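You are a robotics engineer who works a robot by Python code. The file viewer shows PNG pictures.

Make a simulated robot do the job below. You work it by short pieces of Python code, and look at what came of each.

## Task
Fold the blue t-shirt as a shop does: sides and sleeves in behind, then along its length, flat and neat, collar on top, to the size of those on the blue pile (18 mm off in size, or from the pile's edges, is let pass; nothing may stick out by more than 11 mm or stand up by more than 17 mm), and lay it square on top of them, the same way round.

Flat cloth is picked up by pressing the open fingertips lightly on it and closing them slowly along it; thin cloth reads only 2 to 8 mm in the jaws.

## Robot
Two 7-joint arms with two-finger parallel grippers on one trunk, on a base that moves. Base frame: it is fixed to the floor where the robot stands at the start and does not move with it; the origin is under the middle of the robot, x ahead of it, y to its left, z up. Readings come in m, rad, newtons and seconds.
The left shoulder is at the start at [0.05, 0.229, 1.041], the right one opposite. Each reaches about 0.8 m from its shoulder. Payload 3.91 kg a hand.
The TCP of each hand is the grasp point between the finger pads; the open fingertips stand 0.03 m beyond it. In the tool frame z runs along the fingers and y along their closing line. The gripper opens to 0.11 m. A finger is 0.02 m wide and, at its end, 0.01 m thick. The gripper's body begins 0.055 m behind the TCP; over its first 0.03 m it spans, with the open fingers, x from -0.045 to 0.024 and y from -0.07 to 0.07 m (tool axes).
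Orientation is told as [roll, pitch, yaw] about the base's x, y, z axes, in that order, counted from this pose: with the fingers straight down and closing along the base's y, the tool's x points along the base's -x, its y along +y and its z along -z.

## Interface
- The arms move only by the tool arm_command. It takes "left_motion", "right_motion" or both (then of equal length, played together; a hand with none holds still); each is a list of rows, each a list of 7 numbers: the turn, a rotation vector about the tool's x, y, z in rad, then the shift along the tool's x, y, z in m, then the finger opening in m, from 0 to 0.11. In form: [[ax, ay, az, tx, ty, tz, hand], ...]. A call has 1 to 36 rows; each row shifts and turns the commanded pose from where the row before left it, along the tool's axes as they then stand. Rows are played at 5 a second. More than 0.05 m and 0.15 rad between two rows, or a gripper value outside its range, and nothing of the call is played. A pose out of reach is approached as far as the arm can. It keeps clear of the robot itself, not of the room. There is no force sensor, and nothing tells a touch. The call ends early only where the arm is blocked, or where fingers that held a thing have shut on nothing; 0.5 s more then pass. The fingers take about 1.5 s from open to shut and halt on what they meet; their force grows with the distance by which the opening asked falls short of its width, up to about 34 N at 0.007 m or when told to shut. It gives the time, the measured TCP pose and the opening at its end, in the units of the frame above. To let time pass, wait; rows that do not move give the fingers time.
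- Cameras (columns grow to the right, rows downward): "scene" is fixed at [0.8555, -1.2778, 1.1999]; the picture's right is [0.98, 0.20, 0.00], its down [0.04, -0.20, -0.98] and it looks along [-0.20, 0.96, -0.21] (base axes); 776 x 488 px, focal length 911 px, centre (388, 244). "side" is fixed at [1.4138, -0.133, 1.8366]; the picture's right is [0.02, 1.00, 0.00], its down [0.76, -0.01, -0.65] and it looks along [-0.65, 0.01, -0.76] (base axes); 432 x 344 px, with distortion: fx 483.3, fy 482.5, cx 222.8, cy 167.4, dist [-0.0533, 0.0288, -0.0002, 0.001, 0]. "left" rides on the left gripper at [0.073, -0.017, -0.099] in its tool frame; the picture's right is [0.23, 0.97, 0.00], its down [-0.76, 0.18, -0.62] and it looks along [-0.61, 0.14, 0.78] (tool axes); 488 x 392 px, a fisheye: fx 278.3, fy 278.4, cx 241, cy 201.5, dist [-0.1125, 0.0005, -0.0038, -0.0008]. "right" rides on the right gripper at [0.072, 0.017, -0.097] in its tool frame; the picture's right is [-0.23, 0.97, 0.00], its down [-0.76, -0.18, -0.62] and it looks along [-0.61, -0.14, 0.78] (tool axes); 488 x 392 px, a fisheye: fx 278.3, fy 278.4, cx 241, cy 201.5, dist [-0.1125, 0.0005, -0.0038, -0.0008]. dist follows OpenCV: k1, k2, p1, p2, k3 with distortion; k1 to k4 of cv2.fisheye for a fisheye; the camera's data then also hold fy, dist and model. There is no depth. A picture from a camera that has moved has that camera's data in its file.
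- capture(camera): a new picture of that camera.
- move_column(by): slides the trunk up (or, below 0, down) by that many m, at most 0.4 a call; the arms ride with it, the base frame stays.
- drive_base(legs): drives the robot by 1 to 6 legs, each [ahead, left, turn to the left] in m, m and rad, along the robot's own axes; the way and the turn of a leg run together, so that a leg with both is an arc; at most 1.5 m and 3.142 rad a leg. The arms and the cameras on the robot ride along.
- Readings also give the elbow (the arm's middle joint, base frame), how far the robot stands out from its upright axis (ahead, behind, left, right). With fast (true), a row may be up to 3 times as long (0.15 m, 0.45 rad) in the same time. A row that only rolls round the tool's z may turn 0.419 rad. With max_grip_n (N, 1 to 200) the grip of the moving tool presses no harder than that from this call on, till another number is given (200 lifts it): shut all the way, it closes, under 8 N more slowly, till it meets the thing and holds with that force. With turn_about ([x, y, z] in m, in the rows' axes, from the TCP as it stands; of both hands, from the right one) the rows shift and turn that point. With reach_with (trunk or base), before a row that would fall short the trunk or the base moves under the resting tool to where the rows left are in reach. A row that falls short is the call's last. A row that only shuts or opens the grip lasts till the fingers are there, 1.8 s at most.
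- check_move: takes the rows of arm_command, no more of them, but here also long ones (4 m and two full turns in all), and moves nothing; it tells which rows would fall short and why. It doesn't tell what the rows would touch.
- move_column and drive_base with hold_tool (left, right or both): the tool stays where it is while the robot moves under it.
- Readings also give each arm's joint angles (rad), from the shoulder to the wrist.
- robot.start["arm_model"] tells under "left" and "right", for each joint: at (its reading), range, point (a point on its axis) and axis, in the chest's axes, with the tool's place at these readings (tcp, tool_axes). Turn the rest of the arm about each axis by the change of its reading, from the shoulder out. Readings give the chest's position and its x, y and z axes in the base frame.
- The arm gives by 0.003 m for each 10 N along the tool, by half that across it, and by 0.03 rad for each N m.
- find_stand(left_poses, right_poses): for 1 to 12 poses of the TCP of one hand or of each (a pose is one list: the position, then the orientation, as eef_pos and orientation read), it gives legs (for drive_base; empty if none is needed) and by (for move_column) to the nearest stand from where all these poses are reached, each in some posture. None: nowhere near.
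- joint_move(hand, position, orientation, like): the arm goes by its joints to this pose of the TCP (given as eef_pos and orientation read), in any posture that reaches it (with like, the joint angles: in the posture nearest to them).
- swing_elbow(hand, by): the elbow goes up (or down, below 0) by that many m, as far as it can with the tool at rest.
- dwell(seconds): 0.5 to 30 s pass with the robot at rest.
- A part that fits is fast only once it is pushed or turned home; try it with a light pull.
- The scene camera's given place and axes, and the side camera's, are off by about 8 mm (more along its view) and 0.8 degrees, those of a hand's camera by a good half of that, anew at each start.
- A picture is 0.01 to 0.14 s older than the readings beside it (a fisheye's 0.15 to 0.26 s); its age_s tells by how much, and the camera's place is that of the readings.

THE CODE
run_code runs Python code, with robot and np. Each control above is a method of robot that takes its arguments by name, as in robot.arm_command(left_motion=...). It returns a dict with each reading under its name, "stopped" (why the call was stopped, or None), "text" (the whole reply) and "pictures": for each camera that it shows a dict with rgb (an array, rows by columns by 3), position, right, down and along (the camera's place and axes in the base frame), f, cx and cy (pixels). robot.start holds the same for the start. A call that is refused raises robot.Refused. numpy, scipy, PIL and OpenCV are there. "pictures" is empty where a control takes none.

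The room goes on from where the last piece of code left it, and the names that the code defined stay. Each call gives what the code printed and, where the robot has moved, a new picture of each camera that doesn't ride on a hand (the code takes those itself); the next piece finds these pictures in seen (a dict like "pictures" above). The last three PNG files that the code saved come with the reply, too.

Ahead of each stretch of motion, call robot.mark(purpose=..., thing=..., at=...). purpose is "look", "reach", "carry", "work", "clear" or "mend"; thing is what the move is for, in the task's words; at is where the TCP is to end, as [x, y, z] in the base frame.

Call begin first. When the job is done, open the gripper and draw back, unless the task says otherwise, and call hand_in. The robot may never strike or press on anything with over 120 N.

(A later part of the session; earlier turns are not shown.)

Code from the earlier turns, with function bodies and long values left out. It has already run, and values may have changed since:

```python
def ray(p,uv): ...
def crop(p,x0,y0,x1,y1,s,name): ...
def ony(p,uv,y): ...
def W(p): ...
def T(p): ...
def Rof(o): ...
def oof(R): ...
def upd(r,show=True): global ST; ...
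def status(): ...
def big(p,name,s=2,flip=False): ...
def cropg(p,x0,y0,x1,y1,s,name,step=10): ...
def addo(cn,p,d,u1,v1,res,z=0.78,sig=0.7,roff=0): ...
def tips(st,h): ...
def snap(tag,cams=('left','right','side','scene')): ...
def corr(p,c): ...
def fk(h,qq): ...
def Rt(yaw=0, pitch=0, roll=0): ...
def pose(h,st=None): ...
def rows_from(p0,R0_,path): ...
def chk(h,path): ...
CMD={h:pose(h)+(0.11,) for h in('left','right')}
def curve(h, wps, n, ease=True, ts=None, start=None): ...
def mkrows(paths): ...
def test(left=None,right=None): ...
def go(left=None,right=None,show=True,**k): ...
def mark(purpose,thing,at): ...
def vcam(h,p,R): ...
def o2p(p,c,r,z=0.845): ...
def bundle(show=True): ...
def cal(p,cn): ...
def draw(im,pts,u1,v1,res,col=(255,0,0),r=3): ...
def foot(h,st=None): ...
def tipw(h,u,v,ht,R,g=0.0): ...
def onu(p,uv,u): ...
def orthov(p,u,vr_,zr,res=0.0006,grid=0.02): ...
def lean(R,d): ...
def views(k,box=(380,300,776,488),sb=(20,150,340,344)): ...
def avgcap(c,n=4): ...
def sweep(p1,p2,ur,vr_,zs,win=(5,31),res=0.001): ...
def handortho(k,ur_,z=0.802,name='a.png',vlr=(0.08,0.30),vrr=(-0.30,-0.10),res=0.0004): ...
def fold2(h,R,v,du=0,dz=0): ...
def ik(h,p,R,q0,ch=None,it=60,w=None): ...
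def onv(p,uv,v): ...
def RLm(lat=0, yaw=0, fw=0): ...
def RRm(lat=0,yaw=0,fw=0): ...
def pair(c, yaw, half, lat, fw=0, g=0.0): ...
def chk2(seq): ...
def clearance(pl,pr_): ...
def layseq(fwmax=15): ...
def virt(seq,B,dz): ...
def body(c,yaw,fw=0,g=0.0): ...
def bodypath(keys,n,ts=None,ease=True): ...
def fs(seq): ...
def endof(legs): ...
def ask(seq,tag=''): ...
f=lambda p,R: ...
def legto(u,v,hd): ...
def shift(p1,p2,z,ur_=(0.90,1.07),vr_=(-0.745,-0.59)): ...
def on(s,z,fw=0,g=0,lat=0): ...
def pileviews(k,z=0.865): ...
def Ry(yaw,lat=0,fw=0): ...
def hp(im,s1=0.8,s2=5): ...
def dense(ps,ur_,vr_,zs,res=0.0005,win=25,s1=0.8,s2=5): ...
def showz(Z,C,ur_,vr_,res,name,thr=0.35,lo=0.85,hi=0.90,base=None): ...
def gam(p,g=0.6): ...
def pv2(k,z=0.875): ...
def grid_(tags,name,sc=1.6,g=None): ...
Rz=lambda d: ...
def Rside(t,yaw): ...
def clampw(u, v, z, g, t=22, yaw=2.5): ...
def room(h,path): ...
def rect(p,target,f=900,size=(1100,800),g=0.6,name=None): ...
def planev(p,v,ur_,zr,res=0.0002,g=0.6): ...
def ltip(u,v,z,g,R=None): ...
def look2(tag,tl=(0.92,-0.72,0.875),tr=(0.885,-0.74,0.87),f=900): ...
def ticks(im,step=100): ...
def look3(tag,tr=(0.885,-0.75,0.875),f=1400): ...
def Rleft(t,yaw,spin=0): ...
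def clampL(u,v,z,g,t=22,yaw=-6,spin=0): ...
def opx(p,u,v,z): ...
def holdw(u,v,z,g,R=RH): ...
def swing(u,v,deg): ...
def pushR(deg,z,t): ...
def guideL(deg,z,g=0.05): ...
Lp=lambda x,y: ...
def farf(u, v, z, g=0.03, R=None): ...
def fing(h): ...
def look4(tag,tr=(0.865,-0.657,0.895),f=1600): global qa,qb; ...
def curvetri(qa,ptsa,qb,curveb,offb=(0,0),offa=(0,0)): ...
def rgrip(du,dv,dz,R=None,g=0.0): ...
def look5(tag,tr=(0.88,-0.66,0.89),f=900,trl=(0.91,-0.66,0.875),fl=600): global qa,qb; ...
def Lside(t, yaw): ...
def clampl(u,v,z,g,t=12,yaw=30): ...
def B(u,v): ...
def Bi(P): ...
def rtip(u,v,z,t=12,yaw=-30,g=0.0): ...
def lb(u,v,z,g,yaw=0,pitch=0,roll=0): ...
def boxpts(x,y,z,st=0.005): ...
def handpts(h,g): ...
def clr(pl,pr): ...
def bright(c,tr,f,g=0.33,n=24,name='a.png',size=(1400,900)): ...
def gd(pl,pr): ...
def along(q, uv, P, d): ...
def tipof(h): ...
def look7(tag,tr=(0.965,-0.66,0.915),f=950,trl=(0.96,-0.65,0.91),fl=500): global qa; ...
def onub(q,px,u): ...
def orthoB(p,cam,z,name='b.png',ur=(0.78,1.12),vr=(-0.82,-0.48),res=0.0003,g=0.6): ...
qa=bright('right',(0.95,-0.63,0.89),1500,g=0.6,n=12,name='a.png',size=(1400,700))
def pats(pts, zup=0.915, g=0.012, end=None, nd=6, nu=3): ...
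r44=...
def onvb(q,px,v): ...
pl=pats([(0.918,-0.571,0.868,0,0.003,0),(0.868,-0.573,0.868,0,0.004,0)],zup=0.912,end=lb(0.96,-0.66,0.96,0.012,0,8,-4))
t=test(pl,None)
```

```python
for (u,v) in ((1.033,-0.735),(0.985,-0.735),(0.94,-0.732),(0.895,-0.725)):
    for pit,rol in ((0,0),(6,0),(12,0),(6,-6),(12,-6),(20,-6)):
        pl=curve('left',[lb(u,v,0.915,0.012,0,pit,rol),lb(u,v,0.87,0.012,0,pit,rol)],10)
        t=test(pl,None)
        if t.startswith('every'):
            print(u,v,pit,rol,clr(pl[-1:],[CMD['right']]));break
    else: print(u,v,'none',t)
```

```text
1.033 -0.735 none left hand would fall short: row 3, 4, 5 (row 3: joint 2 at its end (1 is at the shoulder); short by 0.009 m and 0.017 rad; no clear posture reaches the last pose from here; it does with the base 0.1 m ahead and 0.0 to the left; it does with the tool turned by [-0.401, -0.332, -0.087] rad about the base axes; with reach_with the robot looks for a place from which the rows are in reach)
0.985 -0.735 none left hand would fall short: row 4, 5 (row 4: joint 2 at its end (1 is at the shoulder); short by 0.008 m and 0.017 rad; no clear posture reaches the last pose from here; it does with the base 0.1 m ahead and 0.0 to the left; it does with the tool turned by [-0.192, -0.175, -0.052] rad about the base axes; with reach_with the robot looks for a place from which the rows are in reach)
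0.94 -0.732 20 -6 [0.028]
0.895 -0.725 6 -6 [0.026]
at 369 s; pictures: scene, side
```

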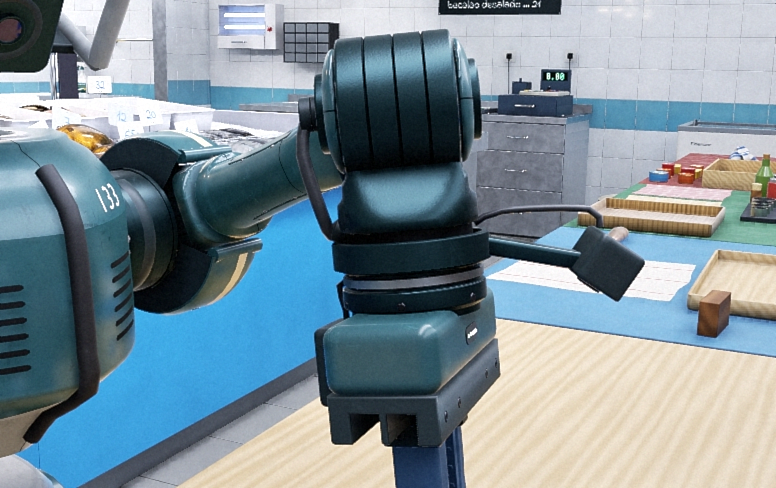

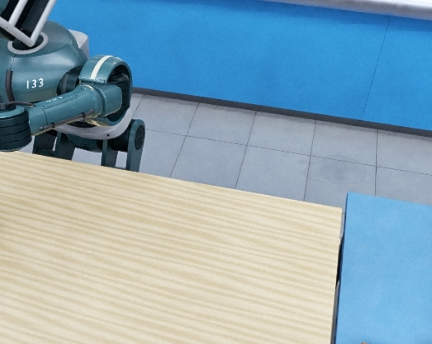

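```python
mark('work','blue t-shirt',np.r_[B(0.897,-0.718),0.870])
pl=curve('left',[lb(0.90,-0.712,0.925,0.012,0,6,-4),lb(0.897,-0.716,0.89,0.012,0,6,-4),lb(0.897,-0.718,0.871,0.012,0,6,-4)],10)
print(min(clr(pl,[CMD['right']]*len(pl))));t=test(pl,None);print(t)
if t.startswith('every'):
    go(pl,None);r47=look7('r47',tr=(0.90,-0.68,0.885),f=900,trl=(0.89,-0.70,0.88),fl=550)
```

```text
0.027
every row is in reach
t 371.6 stopped None base [ 0.4772 -0.5189] -0.0726 chest [ 0.4741 -0.5154  1.0411]
  left [ 0.9257 -0.7388  0.9001] [   4.     6.4 -173.3] grip 0.0113 q [1.82, -0.382, -1.787, 0.876, -1.295, 1.401, 1.419] elb [ 0.803 -0.444  1.106]
  right [ 0.8612 -0.7623  0.8938] [ 76.    0.1 -20.5] grip 0.0025 q [1.874, 1.433, -2.246, 2.016, -0.079, 0.672, 2.878] elb [ 0.542 -1.056  1.046]
  err left [ 1.7  0.4 -0.7] mm [ 0.06 -0.43  0.13]
["left joints allow a turn about the tool's z of: [4.363, -1.571]"]
at 372 s; pictures: scene, side, b.png, a.png
```

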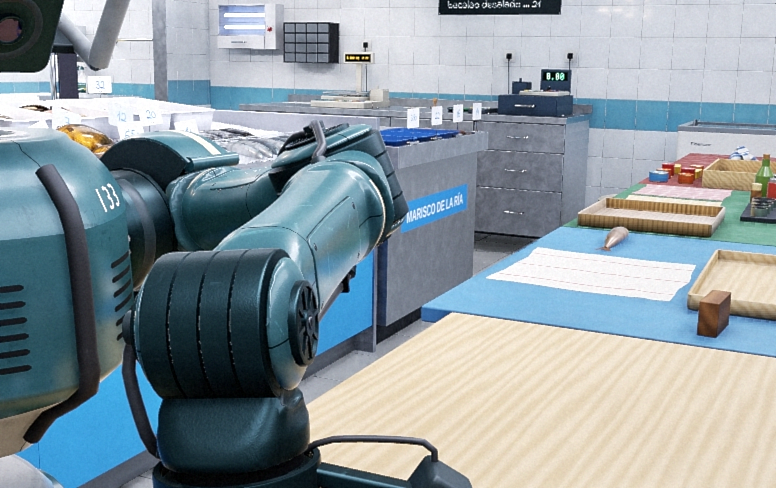

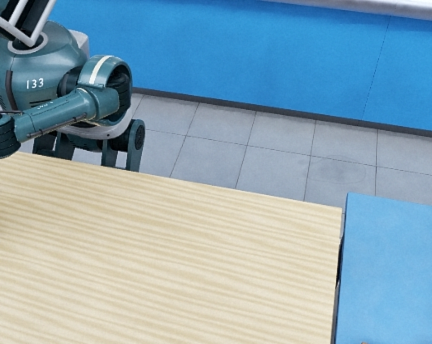

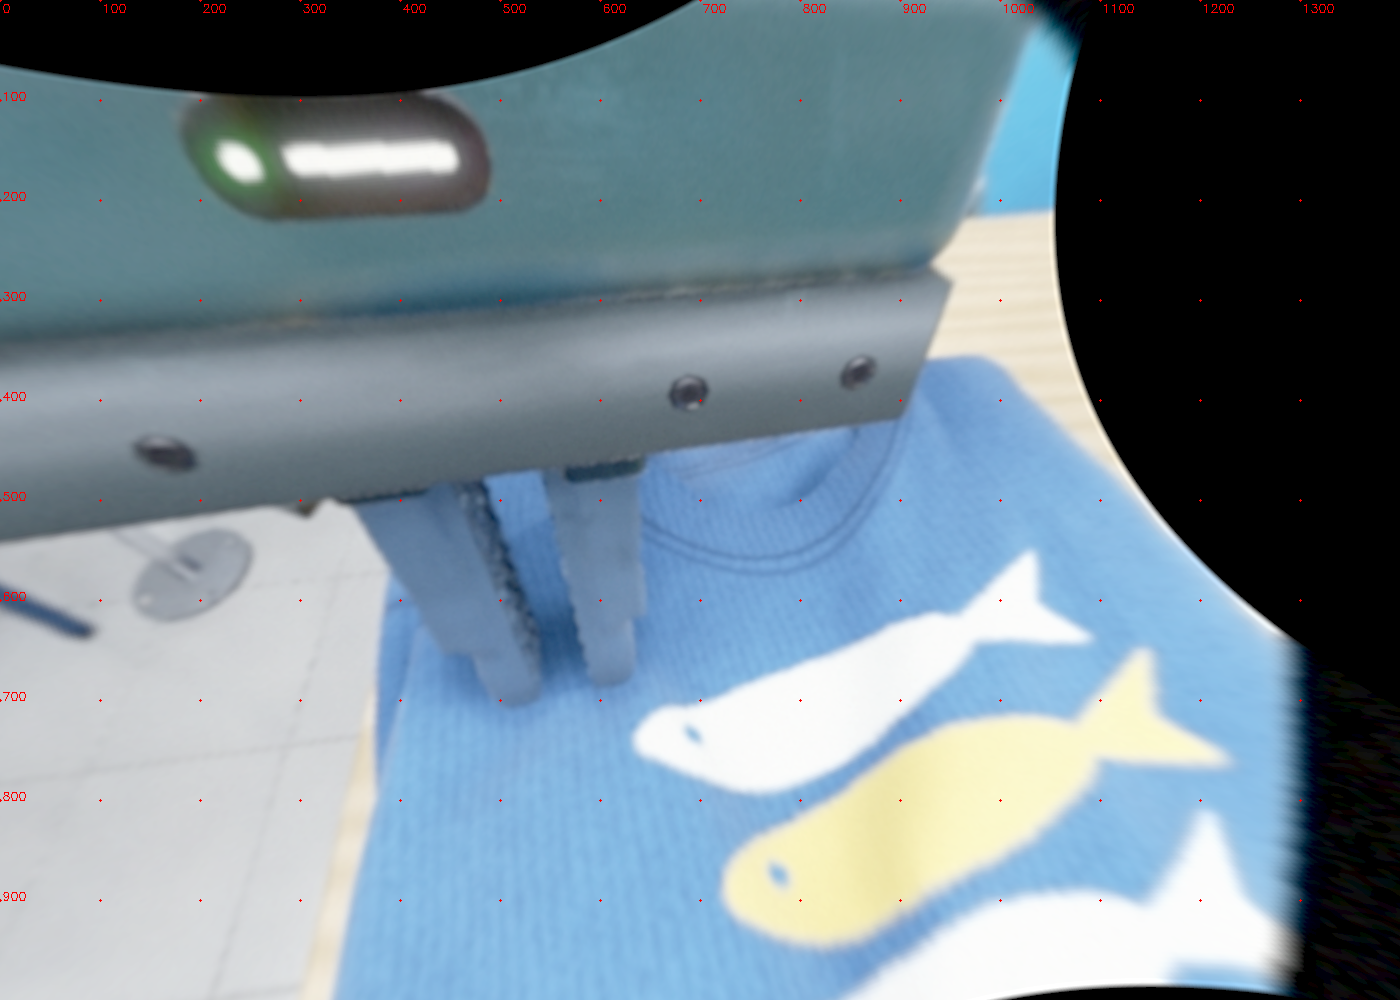

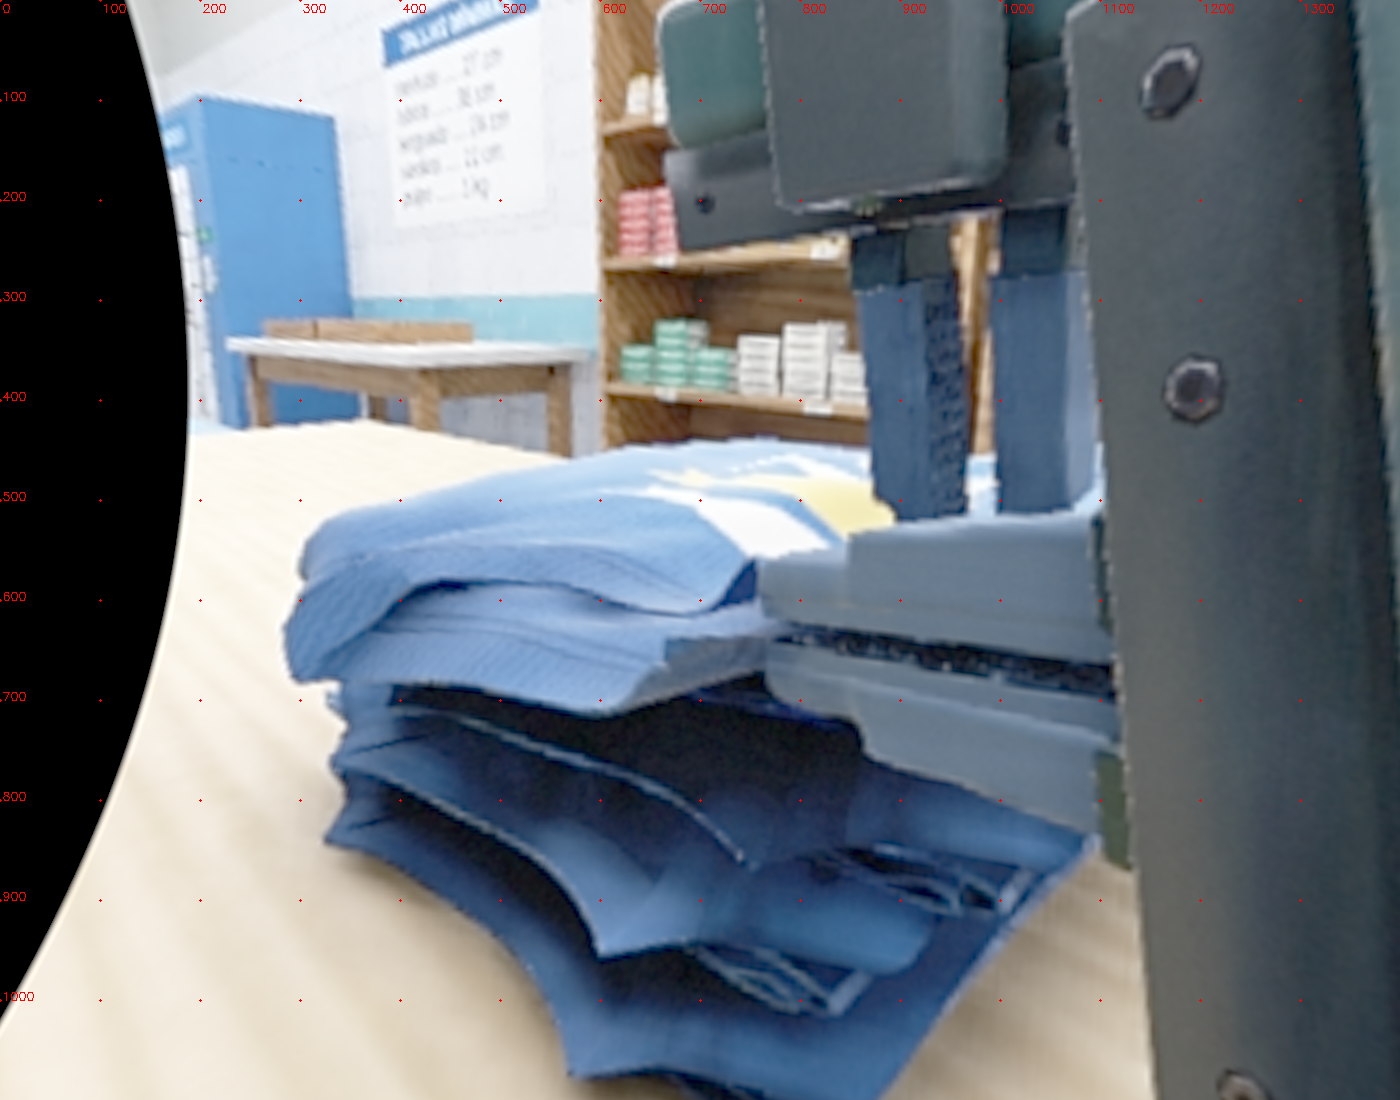

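```python
mark('clear','blue t-shirt',np.r_[B(0.803,-0.738),0.887])
p0=CMD['right']
pr=[(p0[0],p0[1],0.014)]*2
pr+=curve('right',[rtip(0.803,-0.738,0.887,14,-30,0.014)],7,start=pr[-1])
print(min(clr([CMD['left']]*len(pr),pr)));t=test(None,pr);print(t)
if t.startswith('every'):
    go(None,pr);r48=look7('r48',tr=(0.90,-0.68,0.885),f=1000,trl=(0.89,-0.70,0.88),fl=550)
```

```text
0.027
every row is in reach
t 374.1 stopped None base [ 0.4772 -0.5189] -0.0726 chest [ 0.474  -0.5155  1.0411]
  left [ 0.9258 -0.7387  0.9003] [   4.1    6.4 -173.3] grip 0.0113 q [1.82, -0.382, -1.787, 0.876, -1.295, 1.401, 1.419] elb [ 0.803 -0.444  1.106]
  right [ 0.8275 -0.8041  0.8944] [ 76.    0.1 -20.6] grip 0.0145 q [1.892, 1.623, -2.224, 2.023, -0.234, 0.827, 2.972] elb [ 0.487 -1.057  1.029]
  err right [-0.2 -0.7  0.1] mm [ 0.02  0.12 -0.11]
["right joints allow a turn about the tool's z of: [0.0, -5.934]"]
at 374 s; pictures: scene, side, b.png, a.png
```

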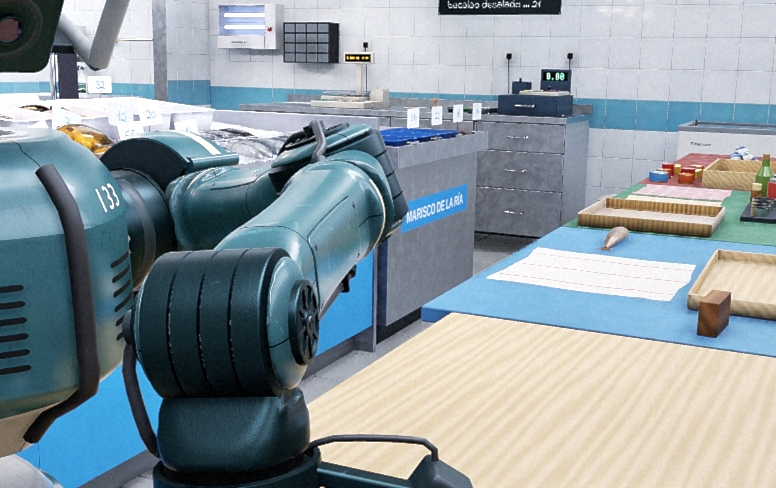

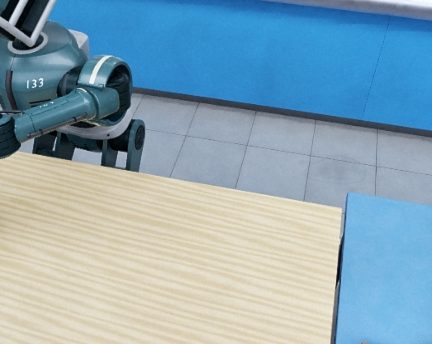

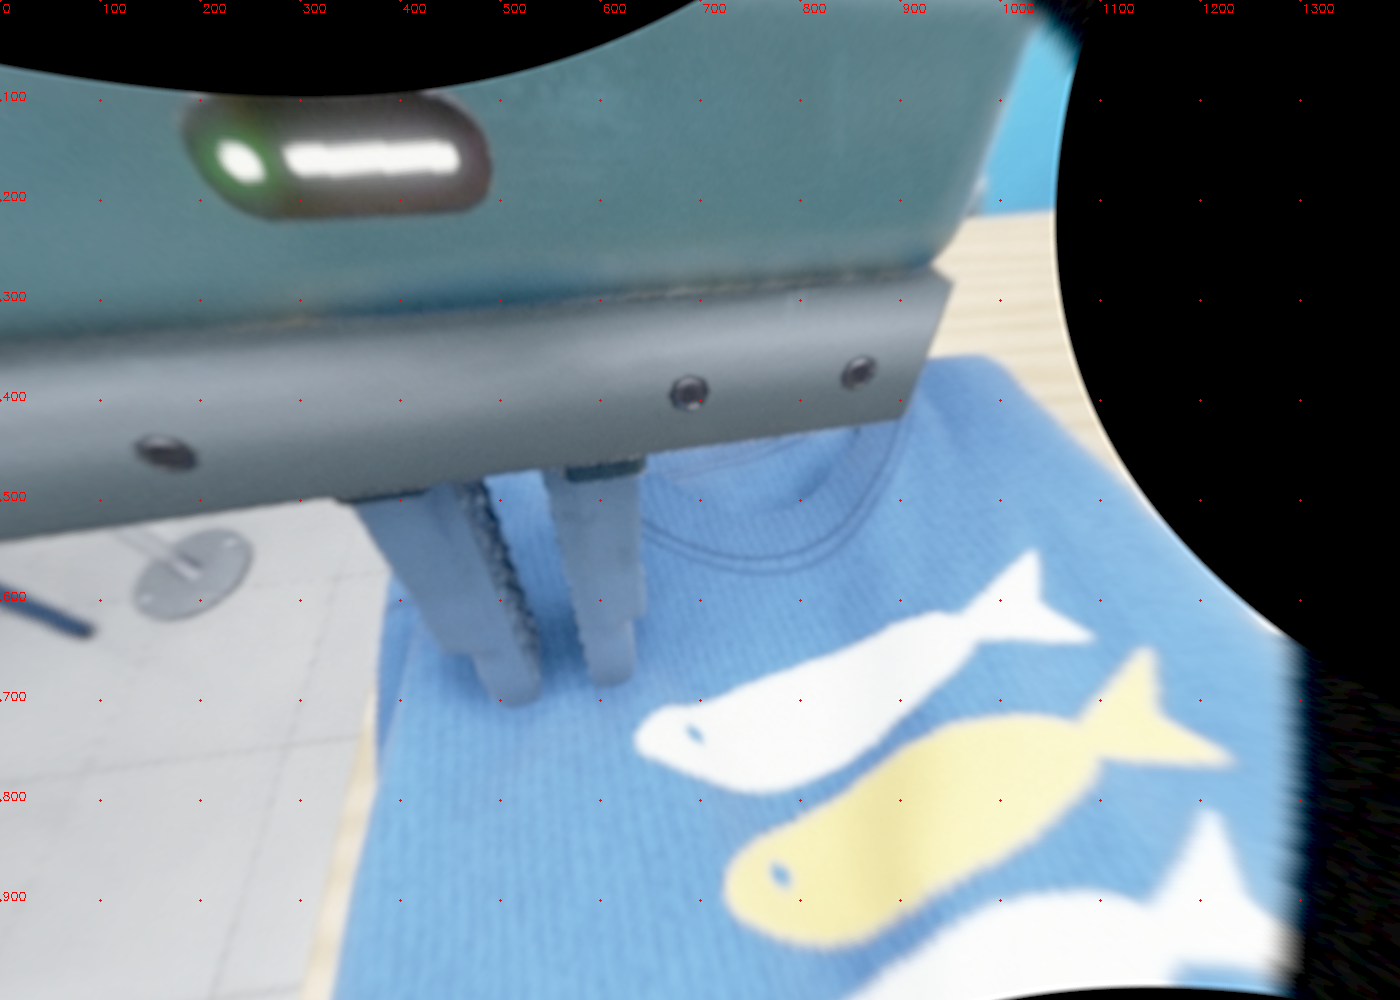

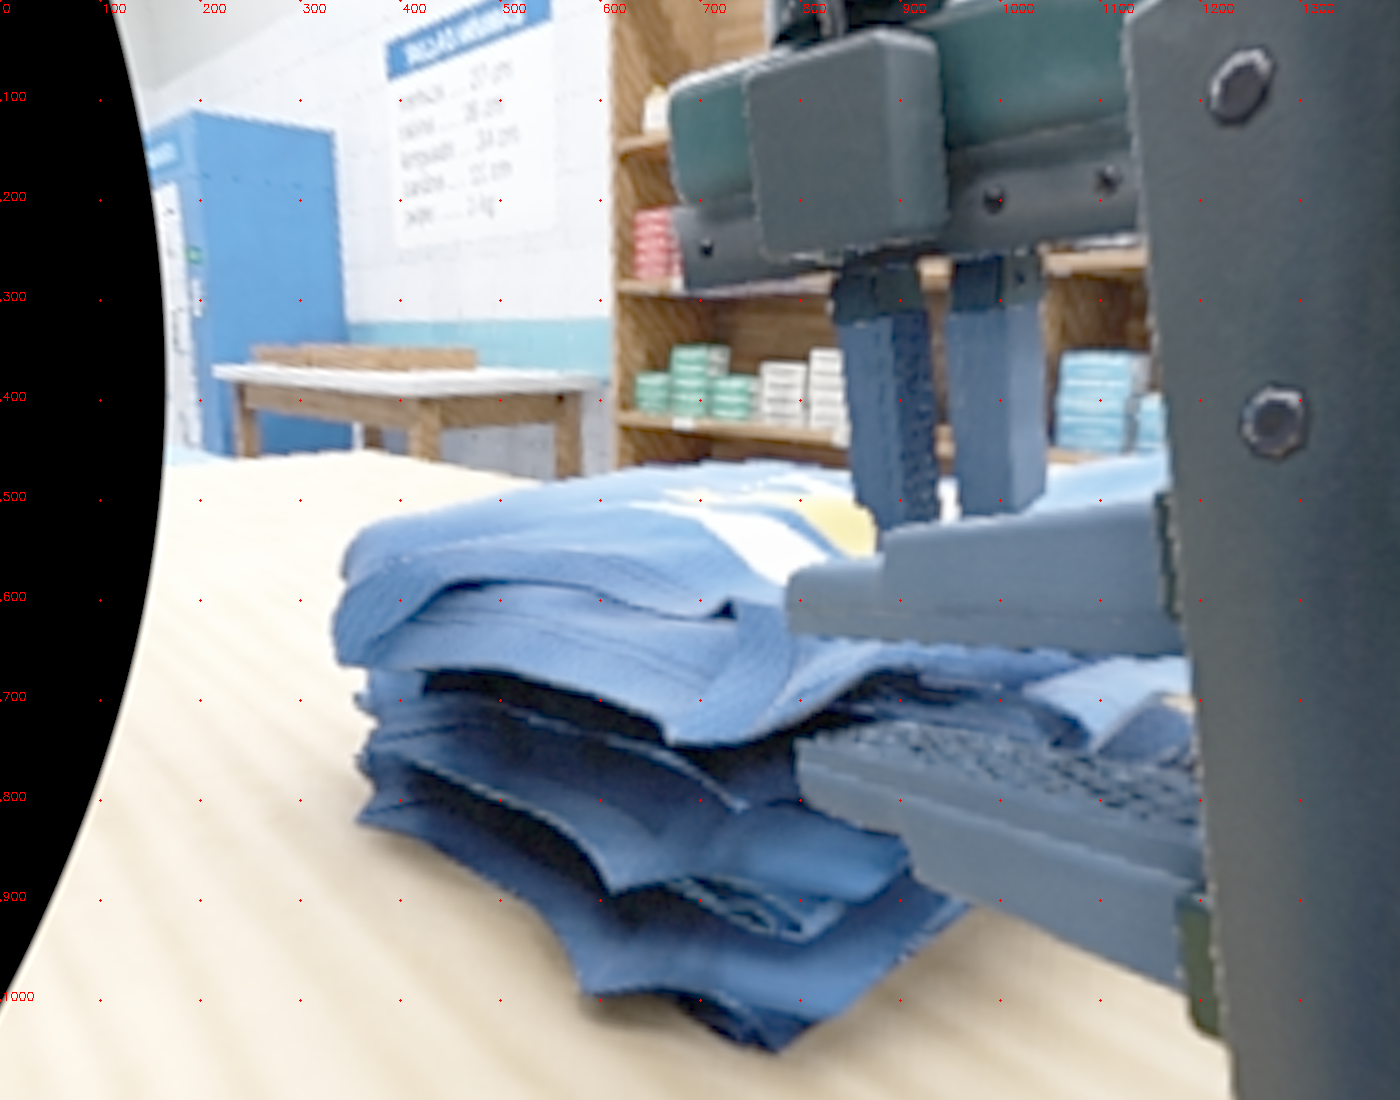

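```python
mark('reach','blue t-shirt',np.r_[B(0.90,-0.80),0.925])
pl=curve('left',[lb(0.897,-0.712,0.93,0.012,0,6,-4),lb(0.90,-0.66,1.0,0.012,0,8,0),lb(0.91,-0.655,1.05,0.012,0,10,0)],12)
pr=curve('right',[rtip(0.80,-0.775,0.90,14,-30,0.008),rtip(0.83,-0.805,0.915,14,-30,0.004),rtip(0.90,-0.80,0.925,14,-30,0.0)],12,ts=[0,0.35,0.65,1])
print(clr(pl,pr));t=test(pl,pr);print(t)
if t.startswith('every') and min(clr(pl,pr))>0.02:
    go(pl,pr);r49=look7('r49',tr=(0.94,-0.70,0.88),f=750,trl=(0.95,-0.67,0.88),fl=850)
    _=orthoB(r49['left'],'left',0.88,name='c.png')
```

```text
[0.064, 0.072, 0.08, 0.09, 0.103, 0.119, 0.137, 0.148, 0.154, 0.16, 0.165, 0.167]
every row is in reach
t 377.0 stopped None base [ 0.4772 -0.5189] -0.0726 chest [ 0.4741 -0.5155  1.0411]
  left [ 0.926  -0.6771  1.0794] [-1.000e-01  9.900e+00 -1.737e+02] grip 0.0113 q [2.136, -0.269, -1.628, 0.853, -1.189, 1.73, 1.316] elb [ 0.782 -0.411  1.197]
  right [ 0.9339 -0.8489  0.9326] [ 76.    0.1 -20.2] grip 0.0 q [1.827, 1.307, -2.087, 1.571, -0.058, 1.019, 2.978] elb [ 0.581 -1.049  1.056]
  err left [ 1.4  0.  -0.1] mm [0.1  0.1  0.11]
  err right [ 0.3 -0.4  0.3] mm [0.07 0.1  0.3 ]
["left joints allow a turn about the tool's z of: [4.363, -1.745]", "right joints allow a turn about the tool's z of: [0.0, -6.109]"]
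at 377 s; pictures: scene, side, b.png, a.png, c.png
```

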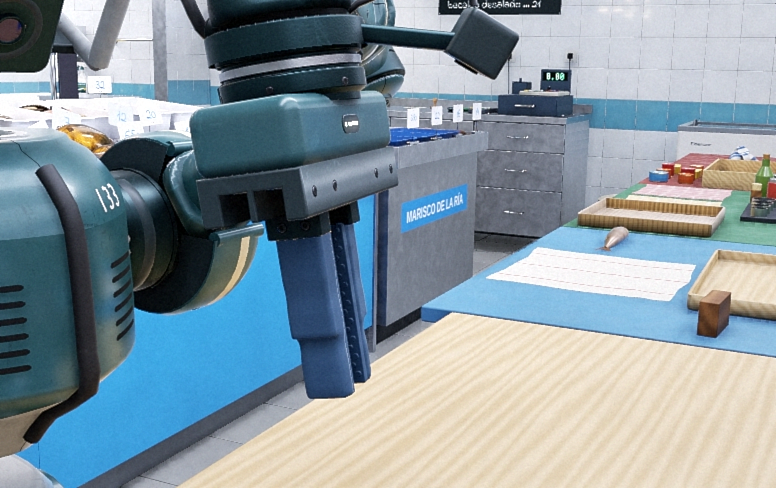

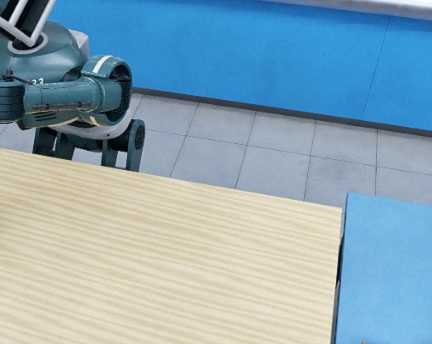

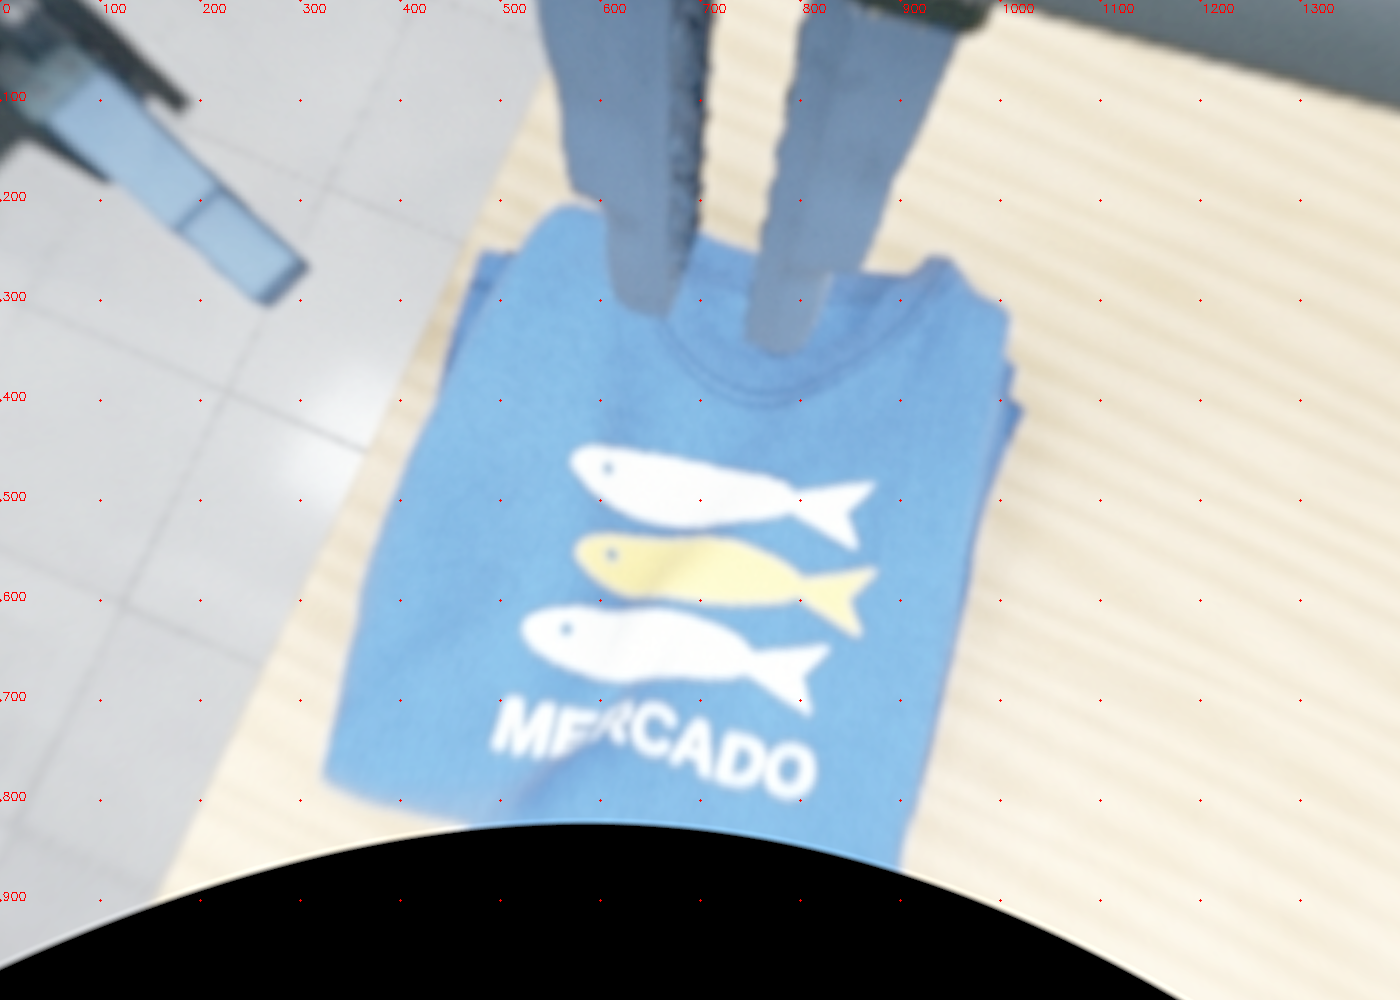

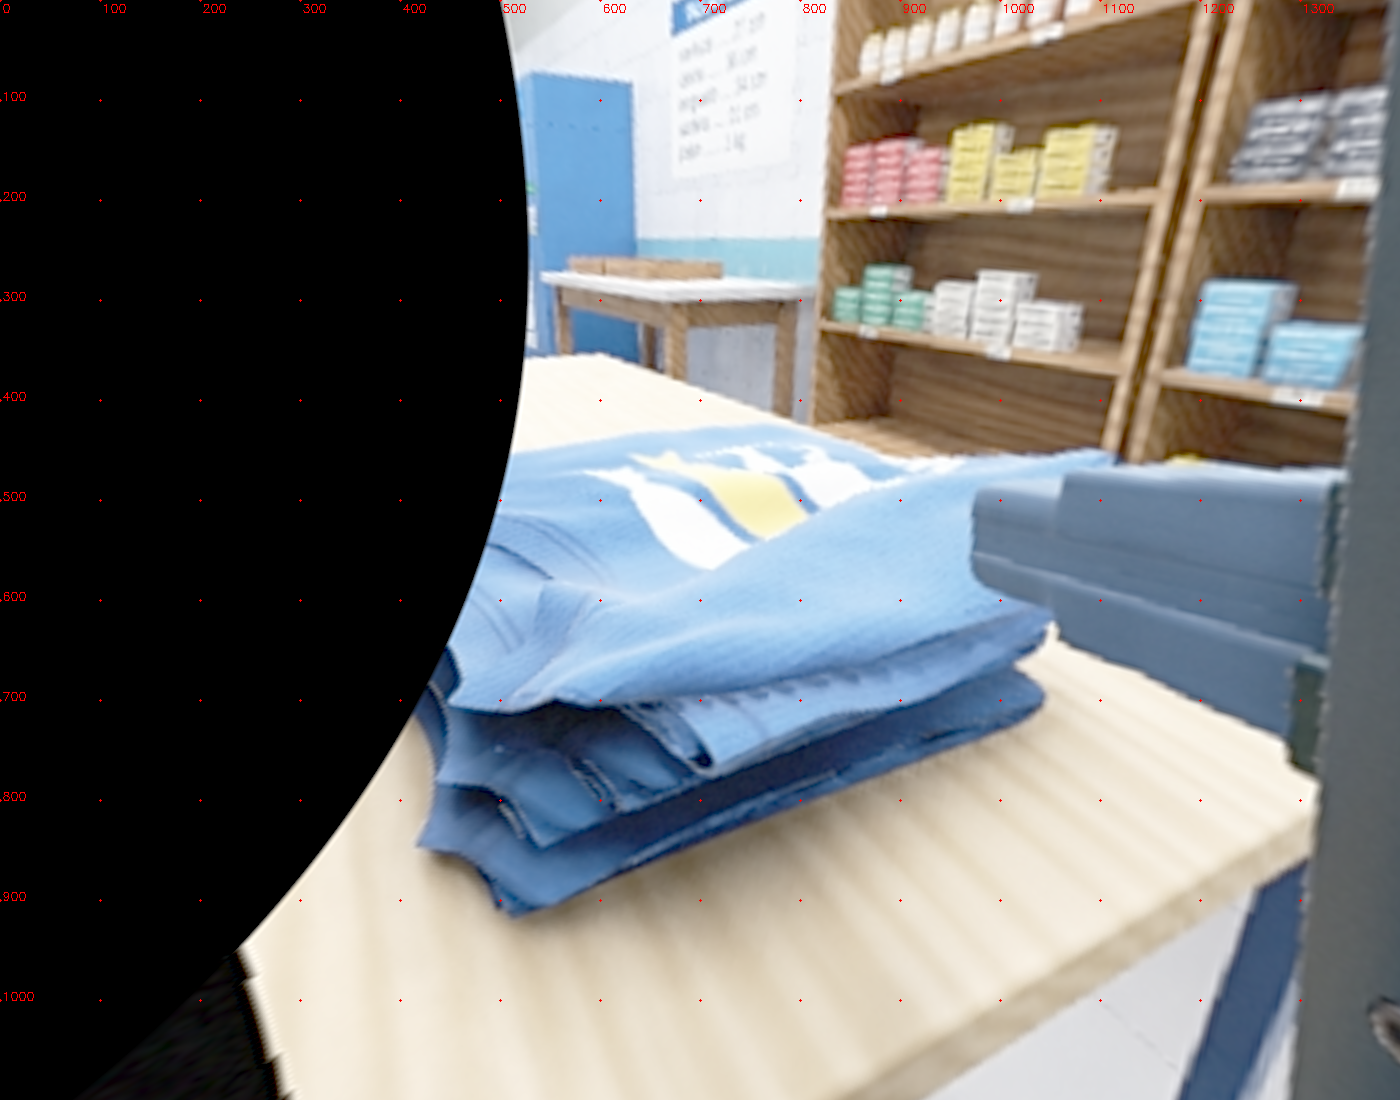

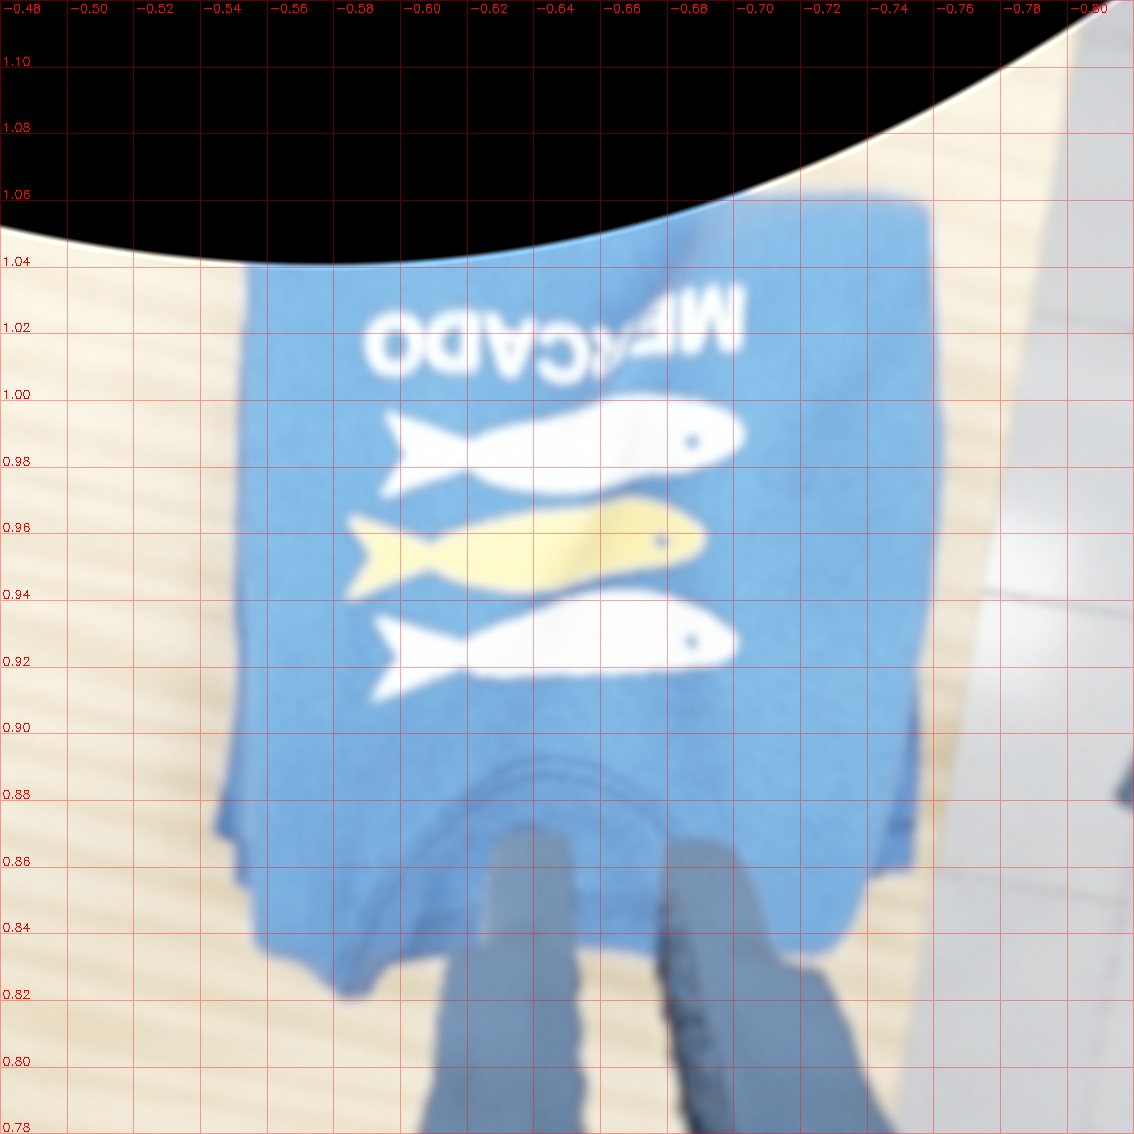

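```python
for px in ((720,568),(800,520),(880,485),(980,458),(1100,450)):
    print(px,onvb(qa,px,-0.72),onvb(qa,px,-0.74))
def rpats(pts,zup=0.925,end=None,yaw=-30,t=14):
    pl=[];st=CMD['right']
    for (u,v,z,dv) in pts:
        wps=[];cur=st[0]+0.03*st[1][:,2]
        if cur[2]<zup-0.01: wps.append((st[0]+np.array([0,0,zup-0.008-cur[2]]),st[1],0))
        wps+=[rtip(u,v-dv,zup,t,yaw),rtip(u,v-dv*0.5,z+0.014,t,yaw),rtip(u,v,z,t,yaw)]
        L=sum(np.linalg.norm(a[0]-b[0]) for a,b in zip([st]+wps[:-1],wps))
        seg=curve('right',wps,max(6,int(L/0.018)+2),start=st);pl+=seg+[seg[-1]];st=seg[-1]
    if end is not None:
        cur=st[0]+0.03*st[1][:,2]
        wps=[(st[0]+np.array([0,0,zup-cur[2]]),st[1],0),end]
        L=sum(np.linalg.norm(a[0]-b[0]) for a,b in zip([st]+wps[:-1],wps))
        pl+=curve('right',wps,max(5,int(L/0.025)+2),start=st)
    return pl
for yaw in (-10,-20,-30):
    pr=rpats([(0.965,-0.705,0.880,0.007),(1.045,-0.705,0.880,0.005)],yaw=yaw)
    print(yaw,len(pr),min(clr([CMD['left']]*len(pr),pr)),test(None,pr)[:200])
```

```text
(720, 568) [ 0.8924 -0.72    0.8937] [ 0.8761 -0.74    0.9051]
(800, 520) [ 0.9232 -0.72    0.9012] [ 0.9028 -0.74    0.9115]
(880, 485) [ 0.9592 -0.72    0.9053] [ 0.9339 -0.74    0.9152]
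(980, 458) [ 1.0151 -0.72    0.905 ] [ 0.9824 -0.74    0.9149]
(1100, 450) [ 1.1099 -0.72    0.8927] [ 1.0646 -0.74    0.9042]
-10 23 0.104 every row is in reach
-20 23 0.097 every row is in reach
-30 23 0.088 every row is in reach
at 377 s; pictures: scene, side
```

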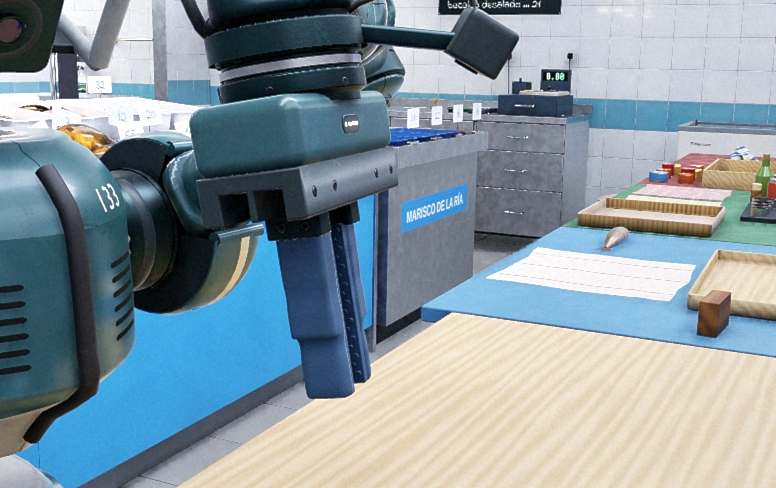

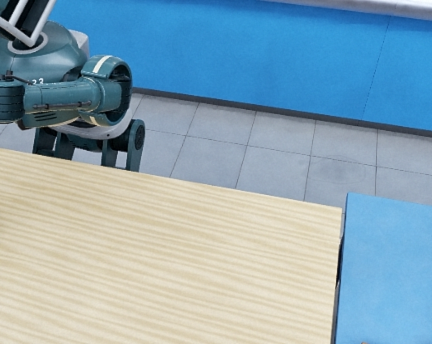

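```python
mark('work','blue t-shirt',np.r_[B(1.048,-0.708),0.88])
pr=rpats([(0.95,-0.708,0.880,0.004),(0.998,-0.706,0.880,0.007),(1.048,-0.708,0.880,0.004)],zup=0.93,yaw=-20)
print(len(pr),min(clr([CMD['left']]*len(pr),pr)));t=test(None,pr);print(t)
if t.startswith('every') and len(pr)<=36:
    go(None,pr)
    pr=curve('right',[rtip(1.046,-0.712,0.92,14,-20),rtip(0.99,-0.785,0.925,14,-20)],7)
    t=test(None,pr);print(t)
    if t.startswith('every'): go(None,pr)
    r50=look7('r50',tr=(0.98,-0.70,0.88),f=700,trl=(0.95,-0.67,0.88),fl=850)
    _=orthoB(r50['left'],'left',0.88,name='c.png')
```

```text
31 0.097
every row is in reach
t 383.5 stopped None base [ 0.4772 -0.5189] -0.0726 chest [ 0.4739 -0.5156  1.0403]
  left [ 0.9258 -0.6771  1.0792] [-1.000e-01  9.900e+00 -1.737e+02] grip 0.0113 q [2.136, -0.269, -1.628, 0.852, -1.189, 1.73, 1.316] elb [ 0.782 -0.411  1.197]
  right [ 1.0695 -0.7346  0.8879] [ 76.2   0.2 -10.4] grip 0.0 q [1.555, 0.644, -1.988, 0.906, 0.133, 1.189, 2.871] elb [ 0.752 -0.939  1.028]
  err right [0.2 0.1 0.6] mm [0.24 0.19 0.09]
["right joints allow a turn about the tool's z of: [0.175, -6.283]"]
every row is in reach
t 385.4 stopped None base [ 0.4772 -0.5189] -0.0726 chest [ 0.4741 -0.5156  1.0403]
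  left [ 0.9261 -0.677   1.079 ] [-1.000e-01  9.900e+00 -1.737e+02] grip 0.0113 q [2.136, -0.269, -1.628, 0.852, -1.189, 1.73, 1.316] elb [ 0.782 -0.411  1.197]
  right [ 1.0249 -0.8206  0.9322] [ 76.1   0.2 -10.5] grip 0.0 q [1.67, 0.88, -2.004, 1.028, 0.059, 1.311, 2.927] elb [ 0.7   -0.99   1.053]
  err right [ 0.1 -0.4 -0.1] mm [ 0.12  0.15 -0.02]
["right joints allow a turn about the tool's z of: [0.175, -6.283]"]
at 385 s; pictures: scene, side, b.png, a.png, c.png
```

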